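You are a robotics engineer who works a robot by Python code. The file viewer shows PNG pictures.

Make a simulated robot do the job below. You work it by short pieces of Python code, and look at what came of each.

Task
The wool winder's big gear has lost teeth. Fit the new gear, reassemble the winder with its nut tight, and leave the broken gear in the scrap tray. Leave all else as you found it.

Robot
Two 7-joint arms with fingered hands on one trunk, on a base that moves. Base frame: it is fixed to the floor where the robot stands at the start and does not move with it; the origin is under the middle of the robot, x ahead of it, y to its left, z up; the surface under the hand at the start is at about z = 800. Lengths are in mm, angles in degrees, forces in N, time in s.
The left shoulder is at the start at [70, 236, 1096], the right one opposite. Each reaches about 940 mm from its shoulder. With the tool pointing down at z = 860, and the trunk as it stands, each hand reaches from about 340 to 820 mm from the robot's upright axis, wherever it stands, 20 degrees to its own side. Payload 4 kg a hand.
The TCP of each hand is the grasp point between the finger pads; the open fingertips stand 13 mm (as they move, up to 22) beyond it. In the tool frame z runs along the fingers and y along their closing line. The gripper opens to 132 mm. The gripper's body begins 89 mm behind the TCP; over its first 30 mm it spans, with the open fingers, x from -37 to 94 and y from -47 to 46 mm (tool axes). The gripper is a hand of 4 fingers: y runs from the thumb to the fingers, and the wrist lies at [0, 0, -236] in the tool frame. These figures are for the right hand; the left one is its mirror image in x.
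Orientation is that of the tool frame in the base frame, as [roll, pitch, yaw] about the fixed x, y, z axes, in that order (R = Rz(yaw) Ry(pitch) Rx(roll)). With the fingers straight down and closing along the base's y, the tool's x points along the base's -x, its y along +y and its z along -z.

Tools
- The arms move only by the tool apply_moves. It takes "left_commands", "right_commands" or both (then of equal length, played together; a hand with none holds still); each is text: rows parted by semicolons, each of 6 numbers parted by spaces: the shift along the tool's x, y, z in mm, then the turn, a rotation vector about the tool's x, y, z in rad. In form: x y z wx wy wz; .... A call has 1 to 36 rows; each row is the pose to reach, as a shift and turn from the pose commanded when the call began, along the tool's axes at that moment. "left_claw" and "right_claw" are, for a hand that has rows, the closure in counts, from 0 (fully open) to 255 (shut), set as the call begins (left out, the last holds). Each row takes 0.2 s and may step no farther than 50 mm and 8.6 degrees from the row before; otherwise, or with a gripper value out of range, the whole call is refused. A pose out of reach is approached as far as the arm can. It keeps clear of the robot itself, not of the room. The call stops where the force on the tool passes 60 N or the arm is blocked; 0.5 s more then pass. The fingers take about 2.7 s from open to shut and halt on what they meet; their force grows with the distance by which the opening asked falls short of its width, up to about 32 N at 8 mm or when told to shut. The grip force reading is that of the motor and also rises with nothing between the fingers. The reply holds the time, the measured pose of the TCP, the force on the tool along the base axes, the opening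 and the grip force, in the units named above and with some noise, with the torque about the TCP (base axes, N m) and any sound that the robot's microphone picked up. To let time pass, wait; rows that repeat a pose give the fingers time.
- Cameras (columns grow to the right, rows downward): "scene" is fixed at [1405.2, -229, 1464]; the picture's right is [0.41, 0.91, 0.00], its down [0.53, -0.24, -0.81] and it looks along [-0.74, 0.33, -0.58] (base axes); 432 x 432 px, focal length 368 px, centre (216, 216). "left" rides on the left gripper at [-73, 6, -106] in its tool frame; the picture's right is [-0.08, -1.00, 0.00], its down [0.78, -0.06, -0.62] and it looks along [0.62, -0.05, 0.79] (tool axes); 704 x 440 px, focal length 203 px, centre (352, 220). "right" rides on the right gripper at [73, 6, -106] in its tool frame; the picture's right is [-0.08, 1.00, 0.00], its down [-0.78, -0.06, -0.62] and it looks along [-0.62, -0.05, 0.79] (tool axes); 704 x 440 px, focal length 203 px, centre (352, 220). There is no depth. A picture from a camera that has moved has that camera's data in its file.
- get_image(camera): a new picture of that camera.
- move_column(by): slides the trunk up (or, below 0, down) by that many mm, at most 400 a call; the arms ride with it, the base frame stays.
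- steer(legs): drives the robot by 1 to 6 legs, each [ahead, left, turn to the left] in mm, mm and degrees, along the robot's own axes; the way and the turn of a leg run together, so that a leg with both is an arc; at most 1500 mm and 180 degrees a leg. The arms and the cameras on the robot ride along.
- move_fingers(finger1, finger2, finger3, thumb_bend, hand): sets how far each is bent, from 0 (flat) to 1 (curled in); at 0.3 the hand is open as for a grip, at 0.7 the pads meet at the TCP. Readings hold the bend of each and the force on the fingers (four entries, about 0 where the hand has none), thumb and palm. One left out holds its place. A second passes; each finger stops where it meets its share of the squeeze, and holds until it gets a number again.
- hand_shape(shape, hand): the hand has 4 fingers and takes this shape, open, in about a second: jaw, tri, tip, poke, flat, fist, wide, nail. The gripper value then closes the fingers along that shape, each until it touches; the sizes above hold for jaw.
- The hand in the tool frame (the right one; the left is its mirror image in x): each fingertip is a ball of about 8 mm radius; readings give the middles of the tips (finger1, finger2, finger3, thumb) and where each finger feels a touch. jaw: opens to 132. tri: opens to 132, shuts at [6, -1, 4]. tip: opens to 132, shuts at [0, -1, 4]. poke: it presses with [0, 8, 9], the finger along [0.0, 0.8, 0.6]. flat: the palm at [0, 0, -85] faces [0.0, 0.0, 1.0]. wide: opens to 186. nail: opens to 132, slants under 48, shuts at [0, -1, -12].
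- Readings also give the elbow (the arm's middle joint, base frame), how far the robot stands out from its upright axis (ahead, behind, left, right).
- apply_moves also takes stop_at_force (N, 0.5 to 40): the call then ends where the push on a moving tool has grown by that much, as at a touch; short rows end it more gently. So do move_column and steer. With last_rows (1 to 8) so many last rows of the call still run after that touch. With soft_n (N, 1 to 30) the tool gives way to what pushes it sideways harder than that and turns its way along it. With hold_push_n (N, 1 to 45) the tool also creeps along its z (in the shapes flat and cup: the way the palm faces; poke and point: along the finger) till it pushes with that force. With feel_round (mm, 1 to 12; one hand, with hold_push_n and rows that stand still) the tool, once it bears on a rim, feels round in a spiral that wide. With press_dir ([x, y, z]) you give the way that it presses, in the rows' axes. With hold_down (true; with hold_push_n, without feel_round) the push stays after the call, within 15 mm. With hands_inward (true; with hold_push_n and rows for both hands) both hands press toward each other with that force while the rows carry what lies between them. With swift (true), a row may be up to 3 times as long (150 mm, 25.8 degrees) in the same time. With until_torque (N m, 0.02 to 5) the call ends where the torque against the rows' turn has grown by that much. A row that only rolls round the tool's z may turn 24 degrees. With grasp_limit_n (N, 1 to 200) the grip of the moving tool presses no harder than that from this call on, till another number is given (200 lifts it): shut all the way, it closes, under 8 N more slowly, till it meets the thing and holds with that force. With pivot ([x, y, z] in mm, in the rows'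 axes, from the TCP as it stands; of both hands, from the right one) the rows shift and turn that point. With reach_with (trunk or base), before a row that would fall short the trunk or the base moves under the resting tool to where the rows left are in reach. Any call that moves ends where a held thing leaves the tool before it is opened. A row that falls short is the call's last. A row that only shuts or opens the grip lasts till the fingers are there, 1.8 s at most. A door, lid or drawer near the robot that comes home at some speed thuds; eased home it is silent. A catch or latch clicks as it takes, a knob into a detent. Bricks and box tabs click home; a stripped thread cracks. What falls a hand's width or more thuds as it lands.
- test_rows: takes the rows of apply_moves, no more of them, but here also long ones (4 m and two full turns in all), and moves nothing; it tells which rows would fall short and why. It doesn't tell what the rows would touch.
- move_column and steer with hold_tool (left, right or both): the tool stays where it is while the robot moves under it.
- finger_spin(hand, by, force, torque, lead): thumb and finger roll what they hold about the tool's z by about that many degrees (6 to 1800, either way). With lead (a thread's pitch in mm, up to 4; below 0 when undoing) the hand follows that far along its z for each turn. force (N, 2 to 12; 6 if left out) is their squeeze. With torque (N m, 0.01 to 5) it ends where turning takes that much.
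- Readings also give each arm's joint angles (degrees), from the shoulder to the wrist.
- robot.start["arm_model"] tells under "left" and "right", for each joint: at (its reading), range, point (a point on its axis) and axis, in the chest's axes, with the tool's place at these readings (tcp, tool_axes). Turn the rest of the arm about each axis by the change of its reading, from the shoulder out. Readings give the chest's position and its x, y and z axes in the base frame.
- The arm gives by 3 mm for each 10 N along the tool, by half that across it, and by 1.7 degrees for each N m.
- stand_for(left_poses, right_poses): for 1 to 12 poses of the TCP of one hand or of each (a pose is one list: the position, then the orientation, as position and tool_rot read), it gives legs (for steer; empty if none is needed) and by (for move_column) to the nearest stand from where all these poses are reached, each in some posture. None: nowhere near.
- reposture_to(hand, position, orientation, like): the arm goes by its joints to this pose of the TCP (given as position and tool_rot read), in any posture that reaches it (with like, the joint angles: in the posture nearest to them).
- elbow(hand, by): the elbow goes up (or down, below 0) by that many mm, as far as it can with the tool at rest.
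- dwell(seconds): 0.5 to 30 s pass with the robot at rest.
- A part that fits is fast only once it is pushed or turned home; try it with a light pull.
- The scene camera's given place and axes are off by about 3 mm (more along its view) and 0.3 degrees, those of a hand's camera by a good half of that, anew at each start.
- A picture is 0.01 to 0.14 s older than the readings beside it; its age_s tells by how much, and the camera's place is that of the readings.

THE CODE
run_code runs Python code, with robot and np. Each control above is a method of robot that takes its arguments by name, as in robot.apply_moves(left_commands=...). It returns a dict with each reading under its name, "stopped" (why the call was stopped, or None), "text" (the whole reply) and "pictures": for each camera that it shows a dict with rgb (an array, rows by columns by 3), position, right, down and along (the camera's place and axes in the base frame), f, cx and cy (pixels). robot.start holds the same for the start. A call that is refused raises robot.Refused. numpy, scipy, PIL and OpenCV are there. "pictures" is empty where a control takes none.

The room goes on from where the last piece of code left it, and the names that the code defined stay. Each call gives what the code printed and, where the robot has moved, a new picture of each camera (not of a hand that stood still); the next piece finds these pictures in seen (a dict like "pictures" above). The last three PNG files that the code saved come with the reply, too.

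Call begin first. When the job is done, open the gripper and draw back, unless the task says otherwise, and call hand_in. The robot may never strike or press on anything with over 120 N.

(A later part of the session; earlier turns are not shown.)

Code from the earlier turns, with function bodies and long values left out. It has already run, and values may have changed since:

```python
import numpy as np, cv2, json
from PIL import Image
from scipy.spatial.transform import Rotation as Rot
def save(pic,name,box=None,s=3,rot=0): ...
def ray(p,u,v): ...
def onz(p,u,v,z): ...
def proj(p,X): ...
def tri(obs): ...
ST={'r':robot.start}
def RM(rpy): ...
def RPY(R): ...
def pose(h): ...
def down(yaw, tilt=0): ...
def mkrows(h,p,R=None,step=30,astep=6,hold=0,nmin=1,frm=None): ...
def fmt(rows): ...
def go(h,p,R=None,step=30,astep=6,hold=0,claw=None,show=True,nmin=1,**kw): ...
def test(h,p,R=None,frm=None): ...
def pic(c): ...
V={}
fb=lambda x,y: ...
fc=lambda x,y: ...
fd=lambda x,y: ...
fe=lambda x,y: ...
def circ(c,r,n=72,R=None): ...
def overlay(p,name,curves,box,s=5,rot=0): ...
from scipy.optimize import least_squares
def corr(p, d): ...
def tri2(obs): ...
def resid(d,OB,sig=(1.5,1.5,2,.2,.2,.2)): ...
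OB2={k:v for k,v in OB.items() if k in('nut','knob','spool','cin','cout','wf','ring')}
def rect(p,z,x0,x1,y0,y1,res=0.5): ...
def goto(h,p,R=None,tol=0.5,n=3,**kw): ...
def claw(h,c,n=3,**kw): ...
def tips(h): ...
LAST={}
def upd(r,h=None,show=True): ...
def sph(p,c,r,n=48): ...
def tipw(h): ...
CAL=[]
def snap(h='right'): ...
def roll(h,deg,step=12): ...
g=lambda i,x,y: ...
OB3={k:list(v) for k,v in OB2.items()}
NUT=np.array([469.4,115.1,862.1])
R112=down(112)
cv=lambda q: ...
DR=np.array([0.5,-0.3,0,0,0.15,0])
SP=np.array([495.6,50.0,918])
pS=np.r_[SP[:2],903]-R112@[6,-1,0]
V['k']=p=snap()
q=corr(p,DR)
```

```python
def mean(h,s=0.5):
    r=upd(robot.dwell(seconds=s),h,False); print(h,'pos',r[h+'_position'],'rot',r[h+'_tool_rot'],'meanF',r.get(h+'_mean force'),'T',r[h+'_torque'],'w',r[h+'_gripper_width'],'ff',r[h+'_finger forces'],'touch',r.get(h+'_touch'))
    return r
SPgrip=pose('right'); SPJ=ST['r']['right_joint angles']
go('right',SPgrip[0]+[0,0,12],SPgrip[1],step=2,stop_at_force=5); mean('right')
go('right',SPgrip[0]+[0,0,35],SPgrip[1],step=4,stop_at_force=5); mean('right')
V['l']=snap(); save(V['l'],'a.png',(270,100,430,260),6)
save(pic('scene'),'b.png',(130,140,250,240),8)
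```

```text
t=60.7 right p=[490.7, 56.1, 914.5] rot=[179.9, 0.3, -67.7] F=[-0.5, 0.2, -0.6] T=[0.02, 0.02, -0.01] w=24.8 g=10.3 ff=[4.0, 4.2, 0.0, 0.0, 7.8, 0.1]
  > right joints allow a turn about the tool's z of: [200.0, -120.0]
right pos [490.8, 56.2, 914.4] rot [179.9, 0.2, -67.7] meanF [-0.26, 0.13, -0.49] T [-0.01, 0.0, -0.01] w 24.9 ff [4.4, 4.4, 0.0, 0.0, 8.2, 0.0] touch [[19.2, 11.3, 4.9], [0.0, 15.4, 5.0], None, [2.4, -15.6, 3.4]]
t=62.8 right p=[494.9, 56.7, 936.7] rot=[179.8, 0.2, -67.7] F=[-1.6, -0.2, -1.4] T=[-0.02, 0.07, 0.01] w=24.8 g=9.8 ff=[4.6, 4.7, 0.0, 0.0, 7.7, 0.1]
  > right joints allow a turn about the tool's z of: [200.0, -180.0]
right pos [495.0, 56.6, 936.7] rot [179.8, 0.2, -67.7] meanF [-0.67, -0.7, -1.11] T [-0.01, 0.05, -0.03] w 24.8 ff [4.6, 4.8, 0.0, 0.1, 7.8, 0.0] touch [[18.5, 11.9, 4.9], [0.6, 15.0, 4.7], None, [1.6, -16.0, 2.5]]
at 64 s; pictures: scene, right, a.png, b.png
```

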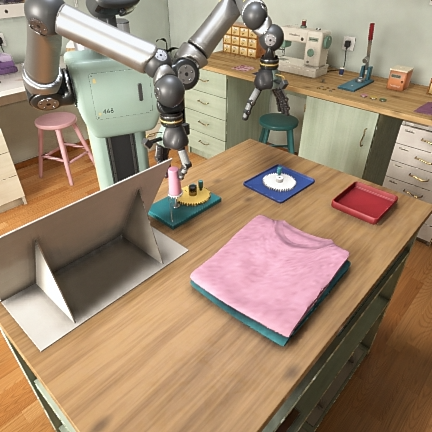

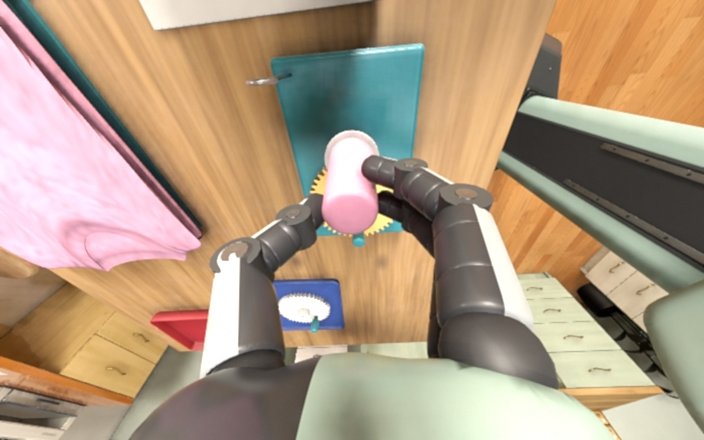

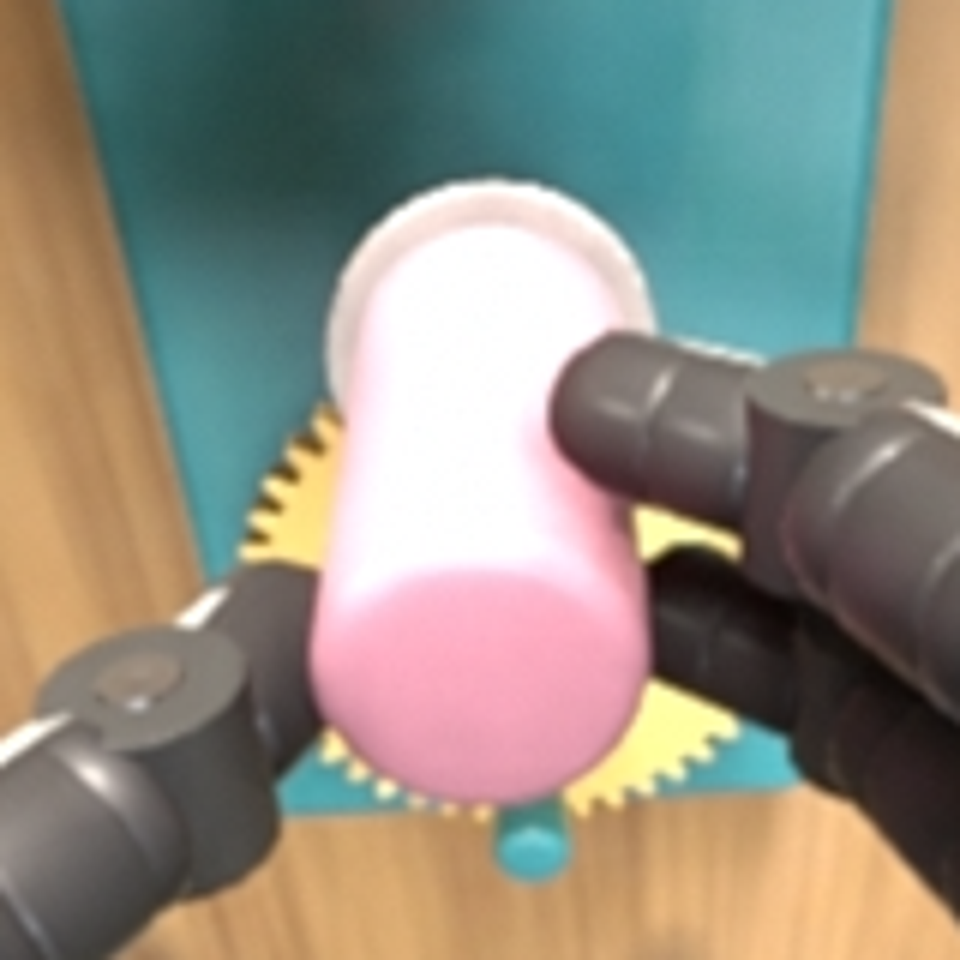

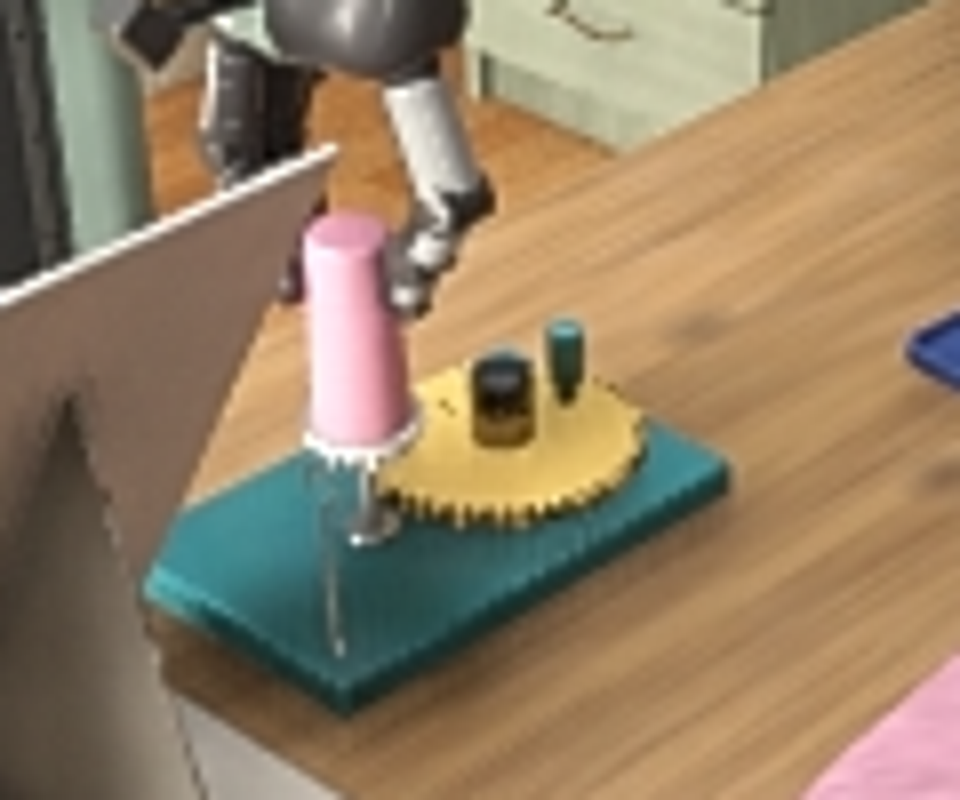

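```python
go('right',pose('right')[0]+[-1,-0.5,15],step=3,stop_at_force=5); mean('right')
go('right',pose('right')[0]+[0,0,35],step=5,stop_at_force=5); mean('right')
V['m']=snap(); save(V['m'],'a.png',(270,100,430,260),6)
save(pic('scene'),'b.png',(130,140,250,240),8)
```

```text
t=65.4 right p=[493.7, 54.8, 951.1] rot=[179.9, 0.3, -67.7] F=[0.3, -0.1, 0.1] T=[0.02, 0.01, 0.0] w=24.8 g=10.3 ff=[4.2, 4.6, 0.1, 0.0, 8.4, 0.0]
  > right joints allow a turn about the tool's z of: [200.0, -180.0]
right pos [493.5, 55.3, 951.2] rot [179.9, 0.3, -67.7] meanF [-0.71, -0.5, -0.47] T [-0.01, -0.05, 0.0] w 24.8 ff [4.4, 4.5, 0.0, 0.0, 8.4, 0.0] touch [[19.1, 11.9, 5.1], [1.8, 15.5, 4.6], None, [2.5, -16.0, 4.3]]
t=67.8 right p=[494.9, 56.9, 985.7] rot=[179.9, 0.3, -67.7] F=[0.5, -0.7, 0.6] T=[0.02, -0.02, 0.01] w=24.8 g=10.0 ff=[4.3, 4.5, 0.1, 0.0, 8.5, 0.0]
  > right joints allow a turn about the tool's z of: [200.0, -180.0]
right pos [495.1, 56.8, 985.5] rot [179.9, 0.3, -67.7] meanF [0.13, -0.68, -0.65] T [0.01, -0.02, 0.02] w 24.8 ff [4.3, 4.6, 0.0, 0.1, 8.5, 0.1] touch [[18.6, 10.9, 4.8], [0.5, 14.8, 4.3], None, [2.5, -16.3, 4.8]]
at 69 s; pictures: scene, right, a.png, b.png
```

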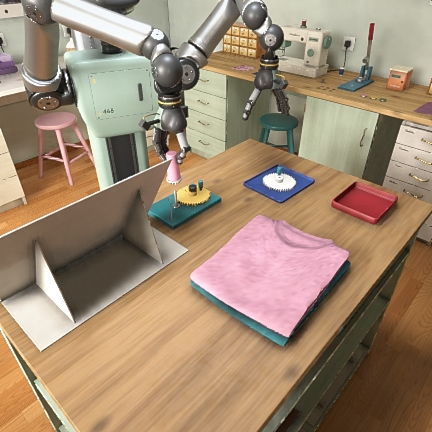

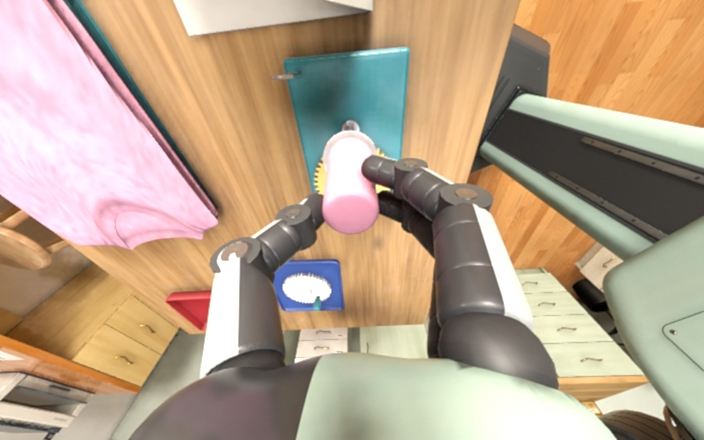

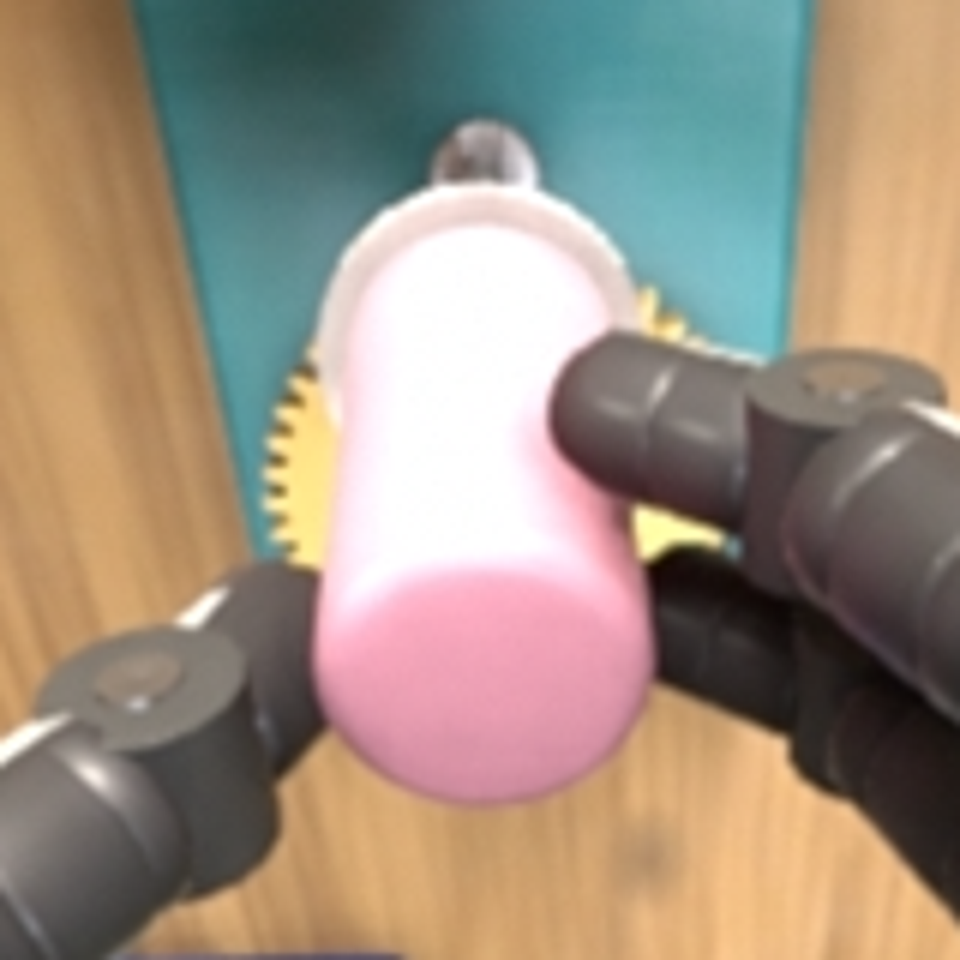

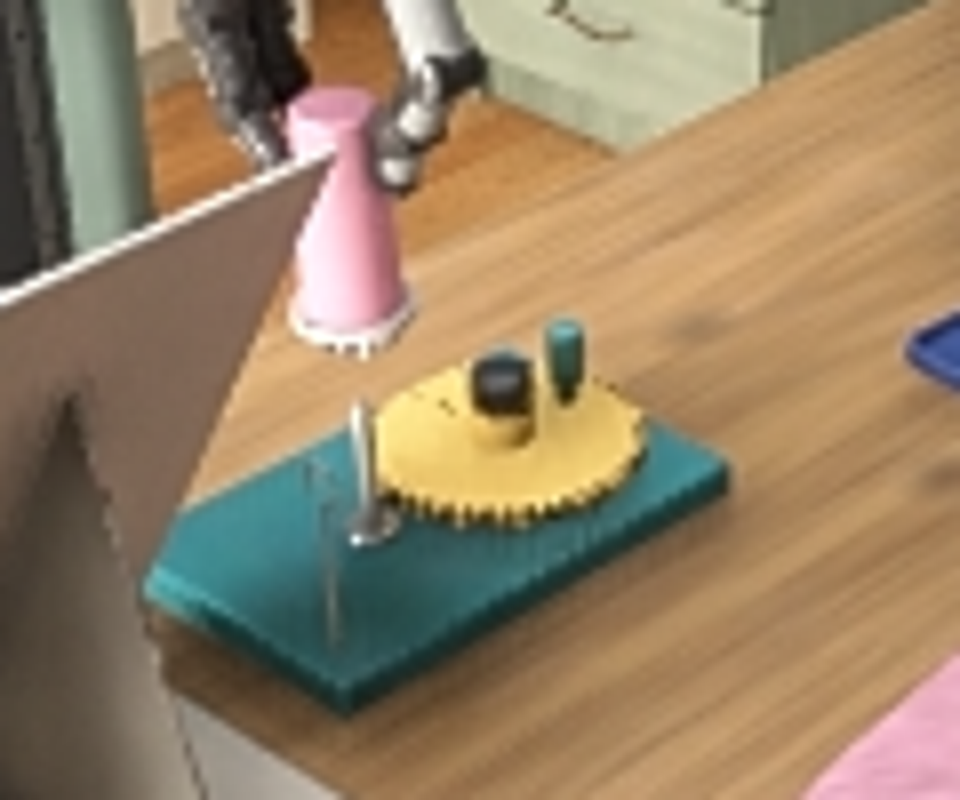

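```python
nh=np.array([0.924,0.382,0]); th=np.array([-0.382,0.924,0])
p0=pose('right')[0]
go('right',p0-nh*100,R112,step=20)
go('right',[458,-125,985],R112,step=25)
go('right',[458,-125,890],R112,step=15,stop_at_force=5)
mean('right')
V['n']=snap()
go('right',pose('right')[0]+[0,0,-22],step=1,stop_at_force=2.5); mean('right')
```

```text
t=70.3 right p=[400.6, 15.2, 985.0] rot=[-179.8, 0.2, -68.2] F=[-0.3, -0.8, -0.5] T=[0.0, 0.04, 0.0] w=24.8 g=6.7 ff=[3.7, 2.7, 0.0, 0.0, 6.0, 0.0]
  > right joints allow a turn about the tool's z of: [180.0, -180.0]
t=72.3 right p=[453.2, -113.6, 986.8] rot=[-179.7, -0.2, -68.1] F=[-0.2, 0.1, 0.2] T=[0.01, -0.01, 0.01] w=8.8 g=0.1 ff=[0.0, 0.1, 0.1, 0.1, 0.0, 0.0]
STOPPED: stopped in row 7 (right hand): the held thing left the tool; the commanded pose is now the measured one
  > right joints allow a turn about the tool's z of: [200.0, -150.0]
  > heard: thud
  > stopped in row 7 (right hand): the held thing left the tool; the commanded pose is now the measured one
t=76.7 right p=[458.4, -126.9, 889.8] rot=[179.9, 0.2, -68.2] F=[-0.1, 0.2, -0.2] T=[0.01, 0.03, 0.01] w=0.0 g=9.4 ff=[0.1, 0.0, 0.1, 0.1, 0.1, 0.0]
  > right joints allow a turn about the tool's z of: [200.0, -150.0]
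right pos [458.2, -126.8, 890.0] rot [179.9, 0.2, -68.2] meanF [0.2, -0.17, 0.02] T [0.03, 0.0, -0.01] w 0.0 ff [0.0, 0.0, 0.0, 0.0, 0.0, 0.0] touch None
t=82.4 right p=[459.0, -125.9, 868.6] rot=[179.9, 0.2, -68.2] F=[0.6, 0.2, 0.3] T=[0.03, 0.02, 0.01] w=0.0 g=10.5 ff=[0.1, 0.0, 0.0, 0.1, 0.0, 0.0]
  > right joints allow a turn about the tool's z of: [200.0, -150.0]
right pos [458.9, -125.9, 868.6] rot [179.9, 0.2, -68.2] meanF [0.3, 0.26, 0.16] T [0.05, 0.0, 0.02] w 0.0 ff [0.0, 0.0, 0.0, 0.0, 0.1, 0.0] touch None
at 83 s; pictures: scene, right
```

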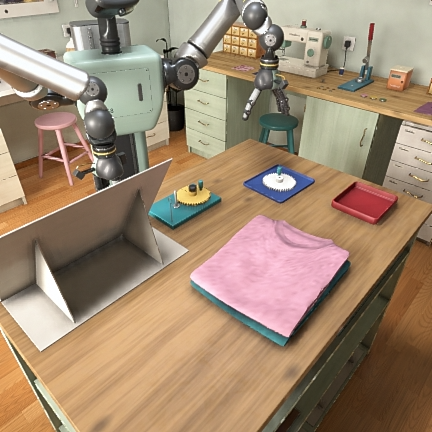

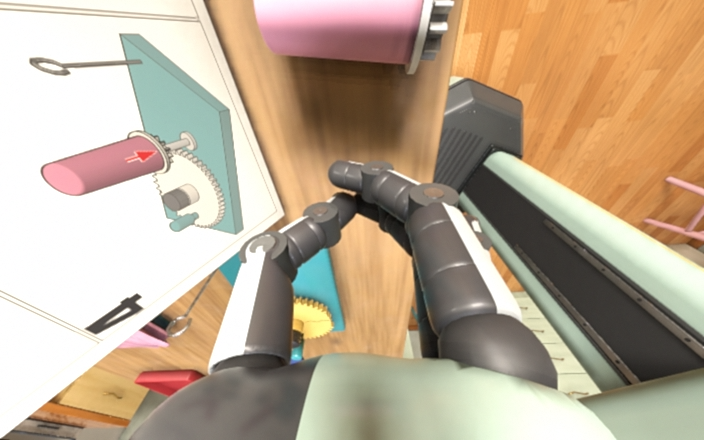

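```python
a=seen['right']; b=pic('right')
print(np.abs(a['rgb'].astype(float)-b['rgb'])[:80,250:460].mean())
go('right',[458,-150,930],R112,step=25)
V['o']=snap()
V['o2']=snap()
Image.fromarray(V['n']['rgb']).save('a.png')
Image.fromarray(np.hstack([V['o']['rgb'][:220,200:500],V['o2']['rgb'][:220,200:500]])).resize((1500,550),Image.BICUBIC).save('b.png')
```

```text
17.78517857142857
t=84.0 right p=[456.0, -150.3, 930.4] rot=[-180.0, 0.2, -67.7] F=[0.1, 0.2, 0.3] T=[0.03, 0.02, -0.02] w=0.0 g=10.1 ff=[0.0, 0.0, 0.0, 0.0, 0.1, 0.0]
  > right joints allow a turn about the tool's z of: [200.0, -150.0]
at 85 s; pictures: scene, right, a.png, b.png
```

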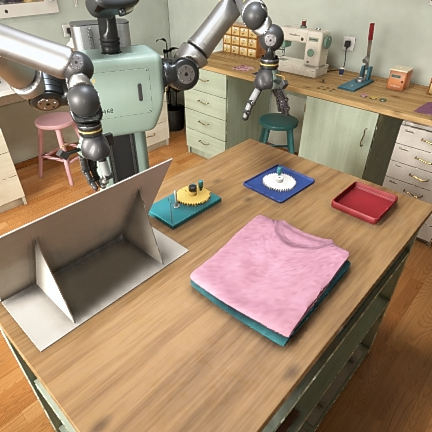

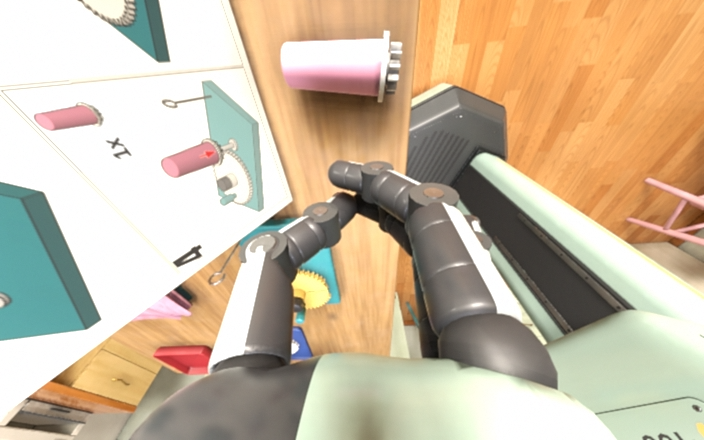

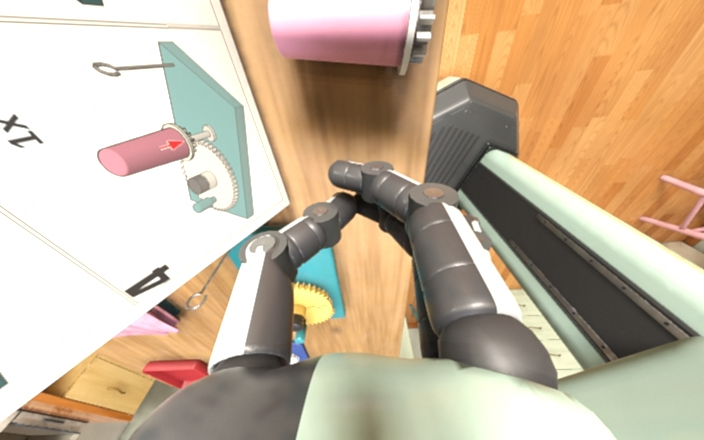

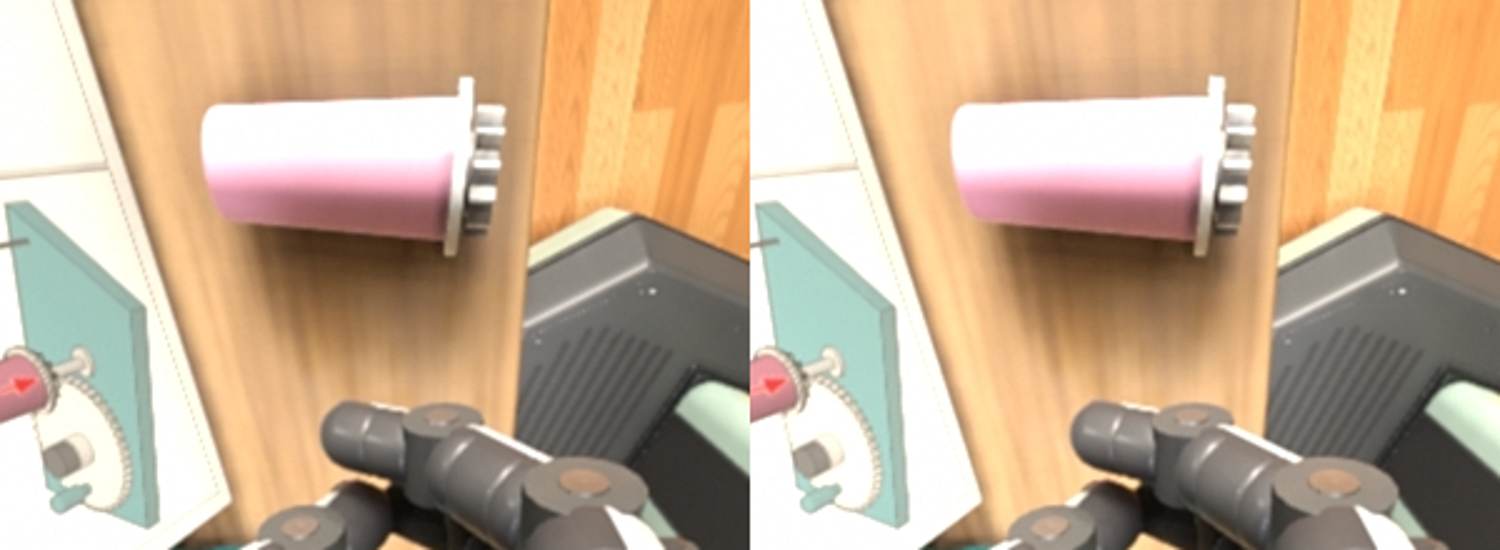

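```python
class Halt(Exception): pass
def smooth(h,p,R=None,v=60,w=25,hold=1,show=True,claw=None,check=True,**kw):
    # eased move, peak speed v mm/s, w deg/s; split in calls of up to 36 rows
    p0,R0=pose(h); p=np.array(p,float)
    if R is None: R=R0
    dp=R0.T@(p-p0); rv=Rot.from_matrix(R0.T@R).as_rotvec()
    T=max(np.linalg.norm(dp)/v,np.degrees(np.linalg.norm(rv))/w)*1.57
    n=max(2,int(np.ceil(T/0.2))); k=int(np.ceil(n/(36-hold))); n=int(np.ceil(n/k))
    for j in range(k):
        Rj=Rot.from_rotvec(rv*j/k)
        s=(1-np.cos(np.pi*np.arange(1,n+1)/n))/2
        rows=[np.r_[Rj.inv().apply(dp/k*x),rv/k*x] for x in s]; rows+=[rows[-1]]*hold
        a={h+'_commands':fmt(rows)}
        if claw is not None: a[h+'_claw']=claw
        r=upd(robot.apply_moves(**a,**kw),h,show and j==k-1)
        if r.get('stopped'):
            if not(show and j==k-1): upd(r,h)
            if check: raise Halt(r['stopped'])
            break
    return r
def rel(h,d,**kw): return smooth(h,pose(h)[0]+np.array(d,float),**kw)
smooth('right',[450,-140,990],R112,v=120)
upd(robot.hand_shape(shape='tip',hand='right'),'right')
claw('right',165,grasp_limit_n=200)
smooth('right',[420,30,990],R112,v=150)
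smooth('right',[469.4,115.1,940],R112,v=120)
V['p']=snap()
smooth('right',[469.4,115.1,895],R112,v=60)
V['q']=p=snap(); tips('right')
q=corr(p,DR)
cv=lambda q:[sph(q,t,8) for t in tipw('right')]+[circ(NUT,12),circ([*NUT[:2],835.4],56.3),circ([*NUT[:2],835.4],12),[[496.2,49.1,822],[496.2,49.1,875]]]
overlay(q,'a.png',cv(q),(270,20,430,260),5)
```

```text
t=86.1 right p=[450.3, -138.9, 987.6] rot=[-179.7, -0.2, -68.1] F=[-0.3, -0.1, 0.5] T=[0.0, -0.03, -0.01] w=0.0 g=9.7 ff=[0.1, 0.1, 0.0, 0.1, 0.0, 0.0]
  > right joints allow a turn about the tool's z of: [200.0, -150.0]
t=87.0 right p=[450.0, -138.8, 987.4] rot=[-179.7, -0.2, -68.1] F=[0.1, 0.5, 0.5] T=[0.01, 0.0, -0.01] w=131.5 g=0.1 ff=[0.0, 0.0, 0.0, 0.0, 0.0, 0.0]
t=89.9 right p=[450.0, -138.8, 987.4] rot=[-179.7, -0.2, -68.1] F=[-0.1, -0.8, 0.7] T=[-0.02, 0.0, 0.01] w=46.8 g=0.1 ff=[0.0, 0.0, 0.0, 0.1, 0.0, 0.0]
  > right joints allow a turn about the tool's z of: [200.0, -150.0]
t=92.1 right p=[422.5, 28.7, 991.9] rot=[179.8, 0.1, -68.1] F=[0.7, -0.5, -0.8] T=[-0.02, 0.0, 0.02] w=46.8 g=0.0 ff=[0.1, 0.0, 0.0, 0.0, 0.0, 0.0]
  > right joints allow a turn about the tool's z of: [190.0, -190.0]
t=93.9 right p=[468.8, 114.4, 939.8] rot=[179.8, 0.1, -68.2] F=[0.7, 0.6, -0.3] T=[-0.01, 0.01, 0.02] w=46.8 g=0.0 ff=[0.1, 0.0, 0.0, 0.1, 0.0, 0.0]
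  > right joints allow a turn about the tool's z of: [190.0, -100.0]
t=95.9 right p=[468.5, 117.4, 895.0] rot=[-179.9, -0.4, -67.8] F=[0.5, 0.4, 0.4] T=[0.0, -0.03, 0.02] w=46.8 g=0.1 ff=[0.1, 0.1, 0.0, 0.1, 0.0, 0.0]
  > right joints allow a turn about the tool's z of: [190.0, -80.0]
right tips [[22.6, 101.8, -11.5], [-0.7, 31.4, 5.6], [-23.0, 102.3, -11.7], [-0.3, -33.0, 4.7]] bend [0.02, 0.56, 0.01, 0.56] J [128.7, -10.3, -116.7, 88.0, -56.6, 38.8, -11.4] elbow [344.2, -146.3, 1290.7]
at 96 s; pictures: scene, right, a.png
```

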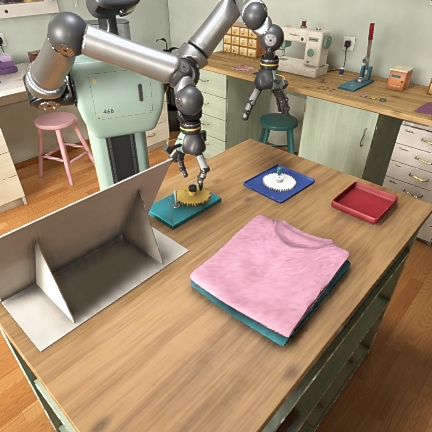

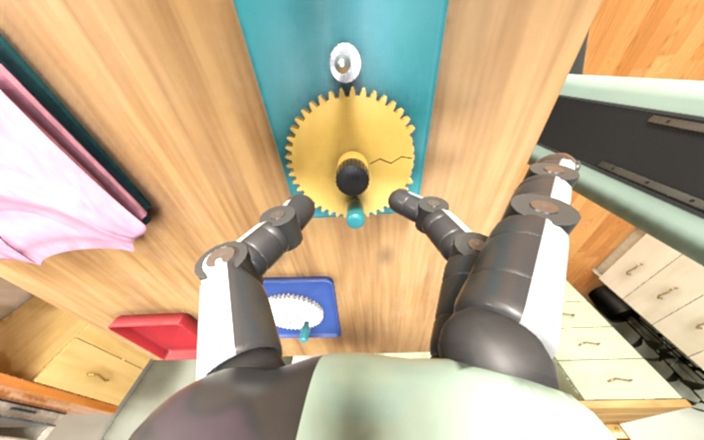

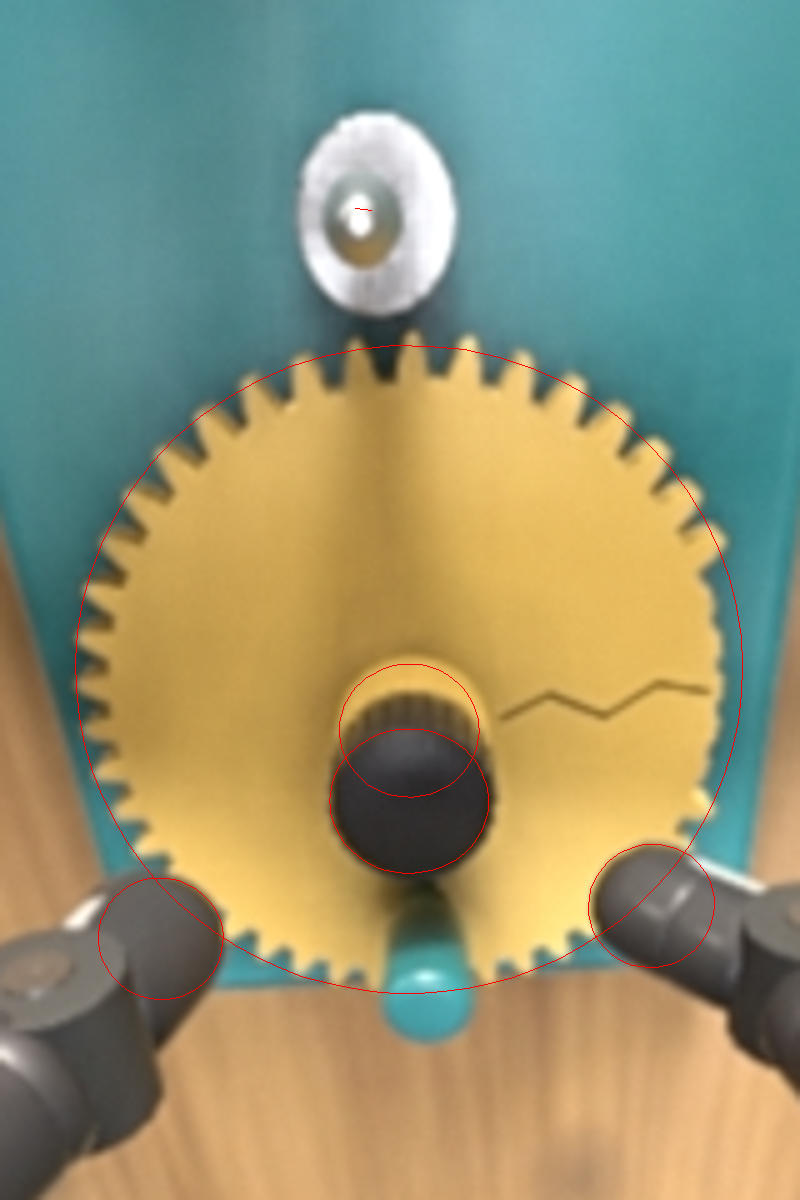

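```python
smooth('left',[440,440,1000],down(60),v=150,w=40); tips('left')
W={}
W['a']=snap('left')
smooth('left',[484,429,930],down(150),v=150,w=40); tips('left')
W['b']=snap('left')
smooth('left',[500,415,920],down(190,-25),v=150,w=40); tips('left')
W['c']=snap('left')
for n,k in zip('abc','abc'): save(W[k],n+'.png',(230,0,490,240),4)
```

```text
t=99.9 left p=[439.2, 441.6, 1001.5] rot=[-179.7, -0.1, -120.0] F=[-0.7, 0.0, 0.2] T=[0.01, 0.0, -0.03] w=131.6 g=0.0 ff=[0.1, 0.0, 0.0, 0.1, 0.1, 0.0]
  > left joints allow a turn about the tool's z of: [90.0, -260.0]
left tips [[-23.2, 73.3, 5.0], [0.4, 73.8, 4.4], [22.9, 73.4, 5.1], [-0.5, -75.8, 4.3]] bend [0.3, 0.3, 0.3, 0.3] J [-8.7, 135.3, 11.9, 107.8, -72.4, 41.8, -86.7] elbow [135.0, 476.9, 1336.7]
t=104.2 left p=[483.5, 429.3, 928.3] rot=[179.8, 0.3, -29.7] F=[-0.6, -0.3, 0.3] T=[0.01, -0.01, 0.01] w=131.6 g=0.1 ff=[0.1, 0.0, 0.0, 0.0, 0.2, 0.0]
  > left joints allow a turn about the tool's z of: [180.0, -160.0]
left tips [[-23.2, 73.3, 5.0], [0.4, 73.8, 4.4], [22.9, 73.4, 5.1], [-0.5, -75.8, 4.3]] bend [0.3, 0.3, 0.3, 0.3] J [-25.6, 131.3, 21.9, 104.0, -70.3, 32.7, 7.3] elbow [201.1, 488.5, 1299.0]
t=107.1 left p=[502.1, 414.4, 920.7] rot=[-179.7, -25.3, 9.7] F=[1.0, 0.1, 0.5] T=[0.02, 0.0, -0.01] w=131.6 g=0.0 ff=[0.0, 0.1, 0.1, 0.0, 0.0, 0.1]
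  > left joints allow a turn about the tool's z of: [230.0, -110.0]
left tips [[-23.2, 73.3, 5.0], [0.4, 73.8, 4.4], [22.9, 73.4, 5.1], [-0.5, -75.8, 4.3]] bend [0.3, 0.3, 0.3, 0.3] J [-14.1, 113.3, 22.1, 125.4, -67.3, 0.8, 57.0] elbow [135.1, 549.1, 1231.2]
at 108 s; pictures: scene, left, a.png, b.png, c.png
```

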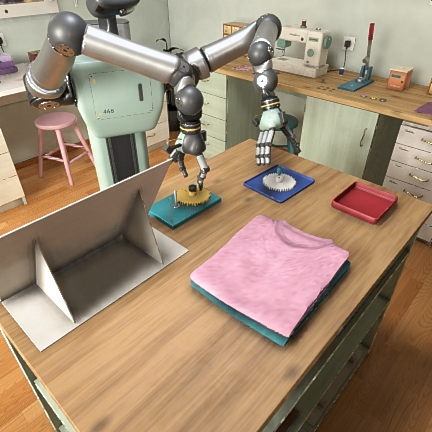

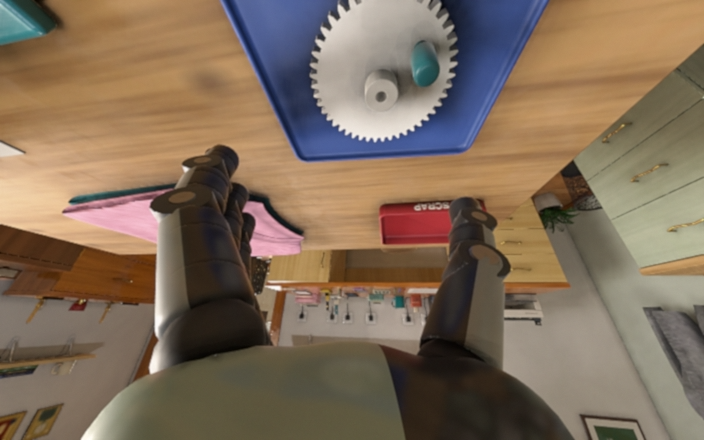

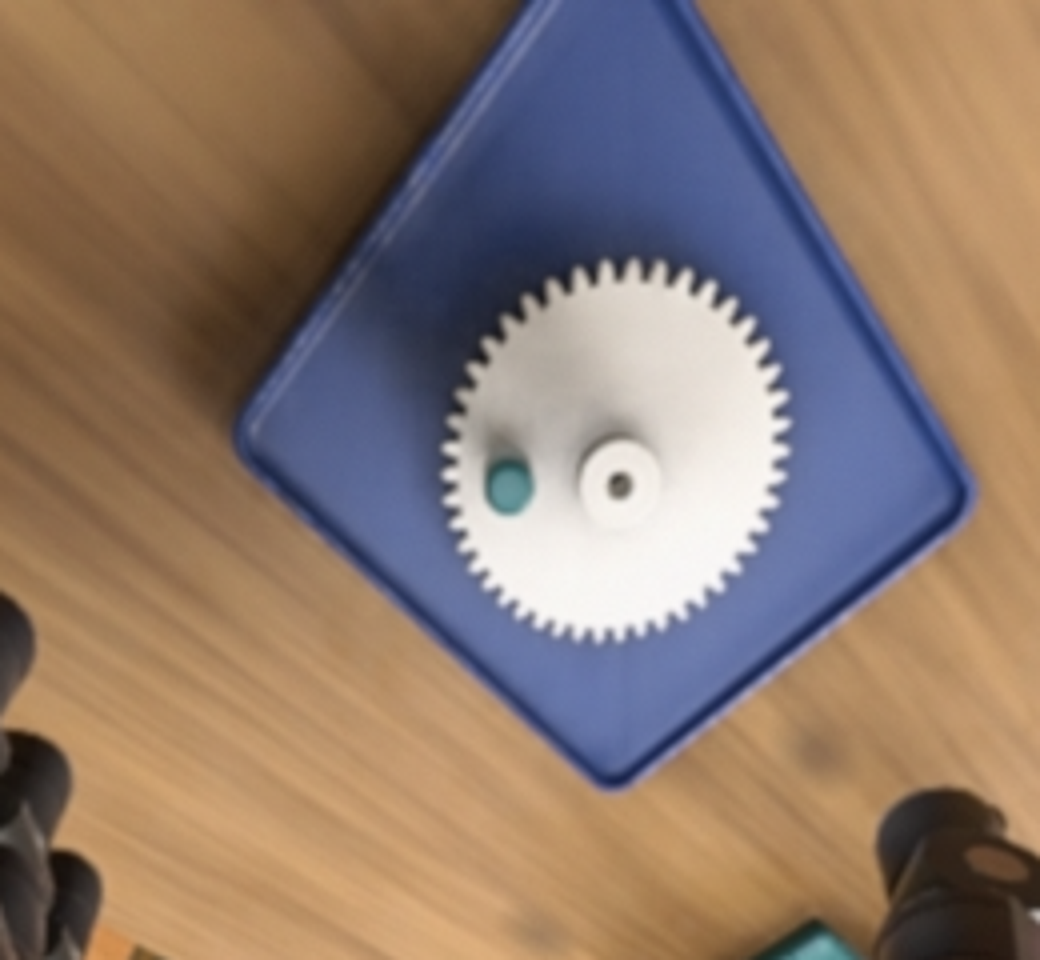

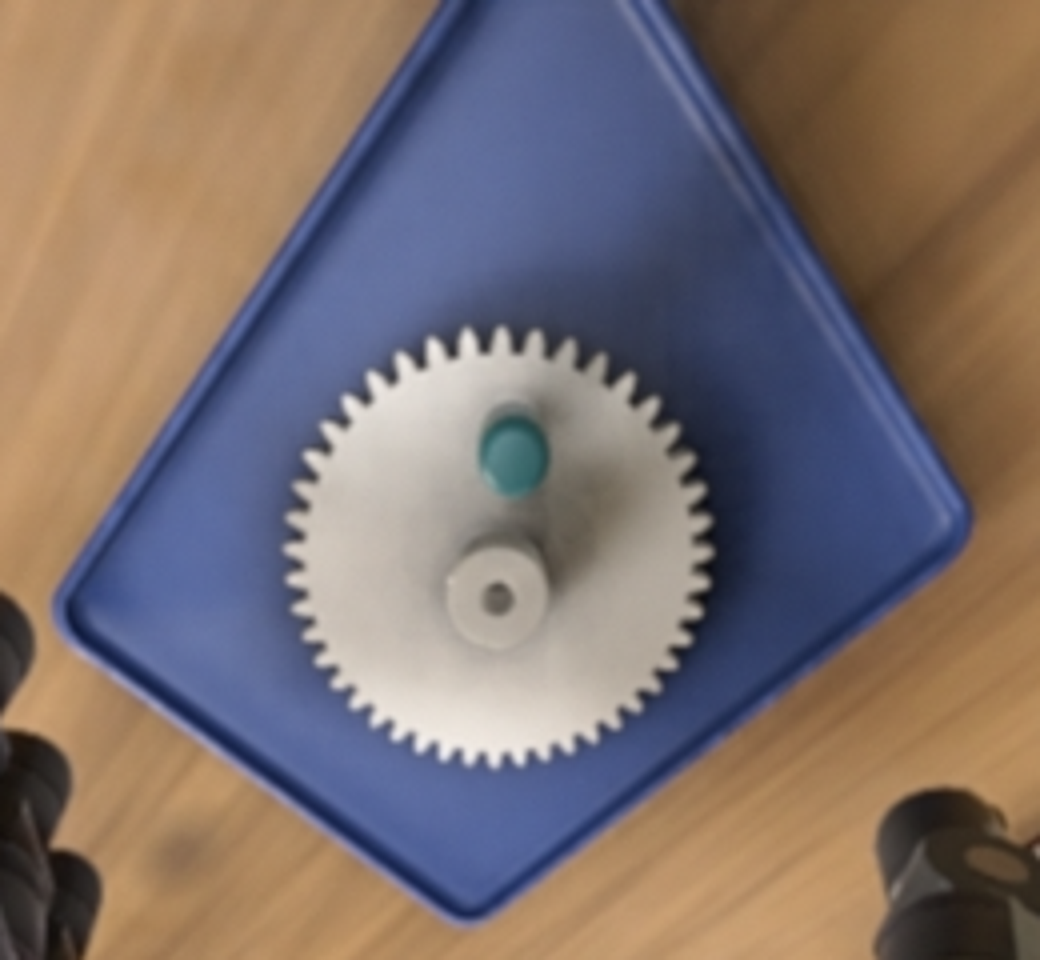

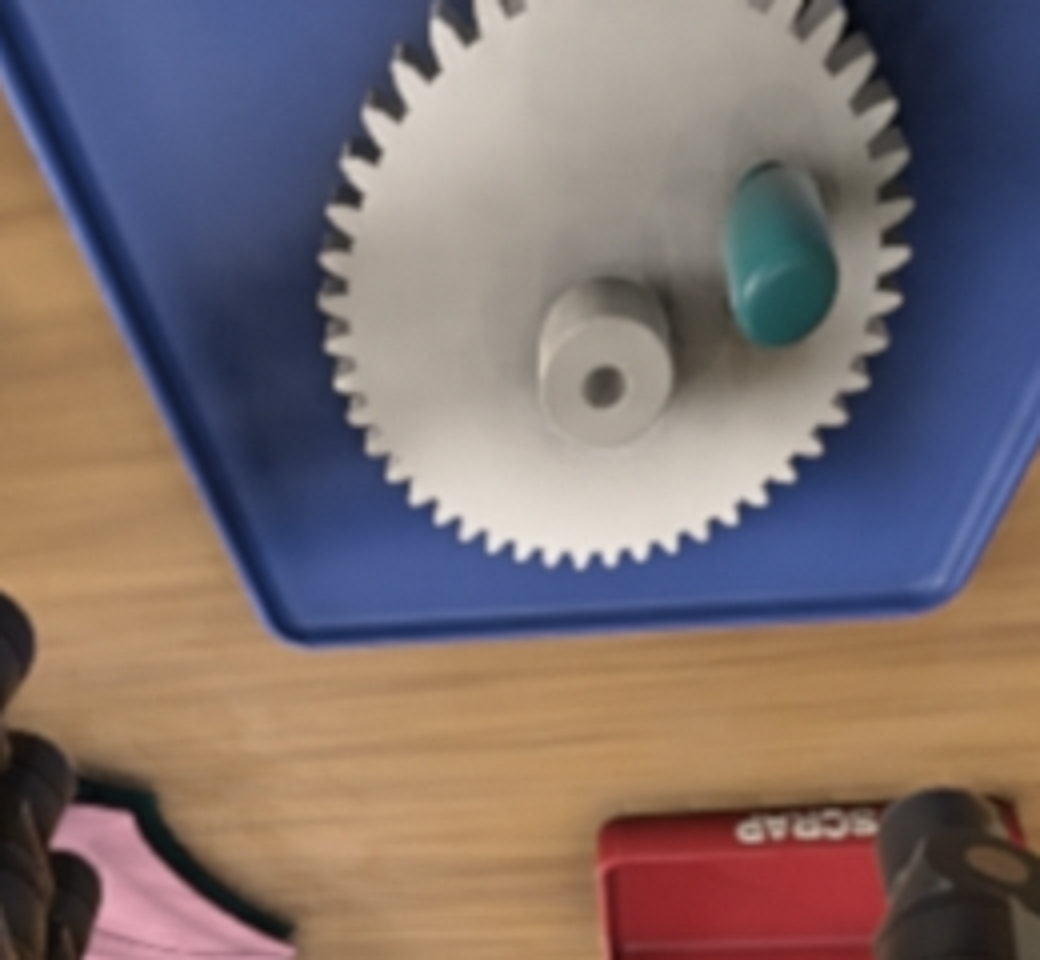

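```python
w=lambda k,x,y:(W[k],230+x/4,y/4)
print('hub',*tri([w('a',621,486),w('b',498,598),w('c',604,386)]))
print('knob',*tri([w('a',508,488),w('b',514,458),w('c',780,303)]))
HN=tri2([w('a',621,486),w('b',498,598),w('c',604,386)])
ims=[]
for k in 'abc':
    p=W[k]; c=proj(p,HN); box=(int(c[0])-80,max(0,int(c[1])-90),int(c[0])+80,max(0,int(c[1])-90)+160)
    ims.append(np.array(overlay(p,None,[circ(HN,12.5),circ([*HN[:2],HN[2]-14],57.5),circ(HN,4)],box,3.5)))
Image.fromarray(np.hstack(ims)).save('a.png')
smooth('left',[470,330,960],down(130,-25),v=150,w=40)
test('left',[425,215,880],down(125,-45))
```

```text
hub [483.85 431.32 822.81] [array([0.8, 0.2]), array([-0.3, -0.3]), array([ 1.1, -0.4])]
knob [452.43 449.85 840.82] [array([1.5, 0.4]), array([-0.1, -0.2]), array([ 2.8, -1.8])]
t=110.5 left p=[469.5, 328.8, 959.3] rot=[-179.8, -24.9, -49.6] F=[-0.1, -0.3, 1.3] T=[0.01, -0.02, 0.0] w=131.6 g=0.1 ff=[0.0, 0.1, 0.0, 0.0, 0.1, 0.1]
  > left joints allow a turn about the tool's z of: [180.0, -170.0]
every row is in reach
left fingertips at the last pose, as now bent (base frame): [[355.0, 184.0, 861.0], [364.0, 171.0, 878.0], [374.0, 157.0, 894.0], [487.0, 257.0, 878.0]]
at 111 s; pictures: scene, left, a.png
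```

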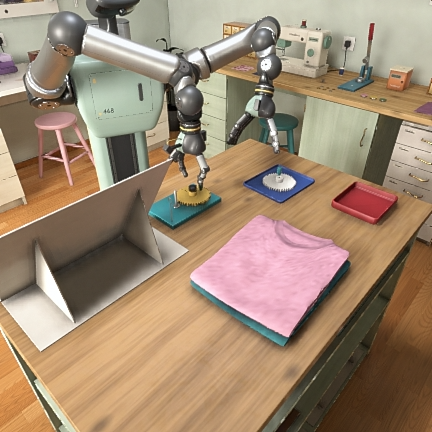

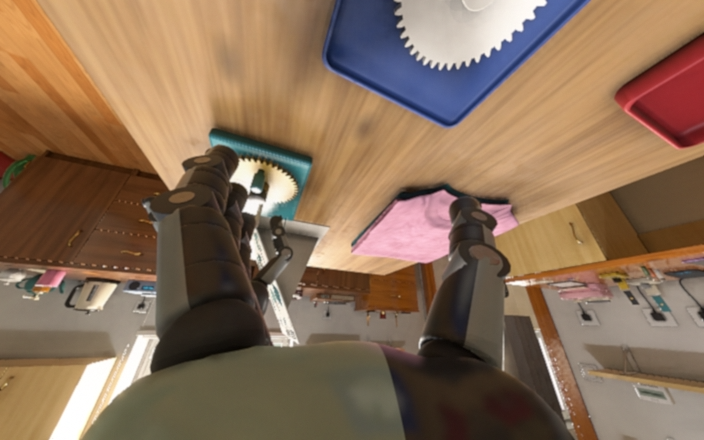

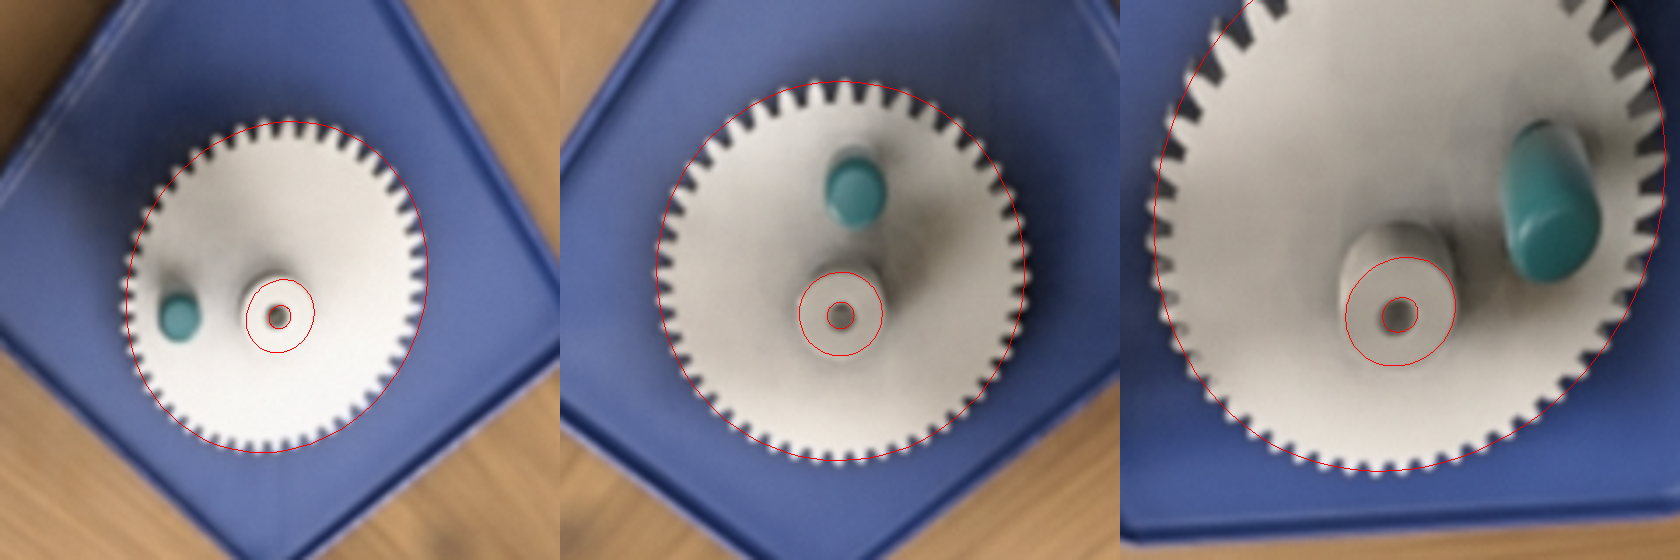

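```python
smooth('left',[480,260,930],down(85,-42),v=120,w=40)
smooth('left',[477,190,885],down(85,-42),v=80,w=40); tips('left')
NUT=np.array([469.2,115.0,862.1])
def settle(h,p,R=None,tol=0.6,n=4,gain=0.6,**kw):
    for i in range(n):
        p0,R0=pose(h); e=np.array(p)-p0
        ew=np.zeros(3) if R is None else Rot.from_matrix(R@R0.T).as_rotvec()
        if np.linalg.norm(e)<tol and np.degrees(np.linalg.norm(ew))<0.45: break
        r=go(h,p0+gain*e,Rot.from_rotvec(ew*gain).as_matrix()@R0,hold=2,show=False,**kw)
        if r.get('stopped'): upd(r,h); raise Halt(r['stopped'])
    print('settled',h,pose(h)[0],RPY(pose(h)[1]),'err',pose(h)[0]-p,i)
pN=np.r_[NUT[:2],861]-R112@[0,-1,0]
smooth('right',pN+[0,0,8],R112,v=25,stop_at_force=5)
smooth('right',pN,R112,v=15,stop_at_force=5)
settle('right',pN,R112)
V['r']=p=snap(); q=corr(p,DR)
overlay(q,'a.png',cv(q),(270,120,430,260),6)
W['d']=p=snap('left'); c=proj(p,NUT); box=(int(c[0])-70,int(c[1])-60,int(c[0])+70,int(c[1])+50)
overlay(p,'b.png',[circ(NUT,12.5),circ(NUT-[0,0,13],12.5),circ([*NUT[:2],835.4],13)]+[sph(p,t,8) for t in tipw('right')],box,8,180)
```

```text
t=112.8 left p=[478.4, 260.7, 931.5] rot=[179.8, -42.3, -95.2] F=[-0.2, -0.3, 0.1] T=[0.03, 0.01, -0.03] w=131.6 g=0.1 ff=[0.0, 0.0, 0.1, 0.0, 0.0, 0.1]
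  > left joints allow a turn about the tool's z of: [160.0, -220.0]
t=115.0 left p=[478.4, 187.4, 883.8] rot=[-179.6, -42.0, -95.4] F=[1.0, -0.4, -0.3] T=[0.0, 0.0, 0.01] w=131.6 g=0.0 ff=[0.0, 0.0, 0.0, 0.0, 0.1, 0.1]
  > left joints allow a turn about the tool's z of: [160.0, -200.0]
left tips [[-23.2, 73.3, 5.0], [0.4, 73.8, 4.4], [22.9, 73.4, 5.1], [-0.5, -75.8, 4.3]] bend [0.3, 0.3, 0.3, 0.3] J [-43.6, 122.7, 32.9, 114.0, -29.1, 41.5, -29.0] elbow [230.4, 518.4, 1223.0]
t=117.2 right p=[469.6, 114.5, 868.0] rot=[-180.0, 0.4, -67.8] F=[1.3, -0.3, 0.7] T=[-0.06, 0.0, -0.01] w=46.8 g=0.0 ff=[0.0, 0.0, 0.2, 0.0, 0.1, 0.0]
  > right joints allow a turn about the tool's z of: [190.0, -90.0]
t=118.4 right p=[467.0, 114.2, 859.4] rot=[-179.8, -0.2, -68.1] F=[0.3, -0.4, 0.4] T=[0.02, 0.05, -0.01] w=46.8 g=0.0 ff=[0.0, 0.1, 0.1, 0.0, 0.0, 0.0]
  > right joints allow a turn about the tool's z of: [190.0, -80.0]
settled right [468.4 114.7 860.8] [-179.8   -0.2  -68.1] err [ 0.13  0.07 -0.2 ] 1
at 120 s; pictures: scene, right, left, a.png, b.png
```

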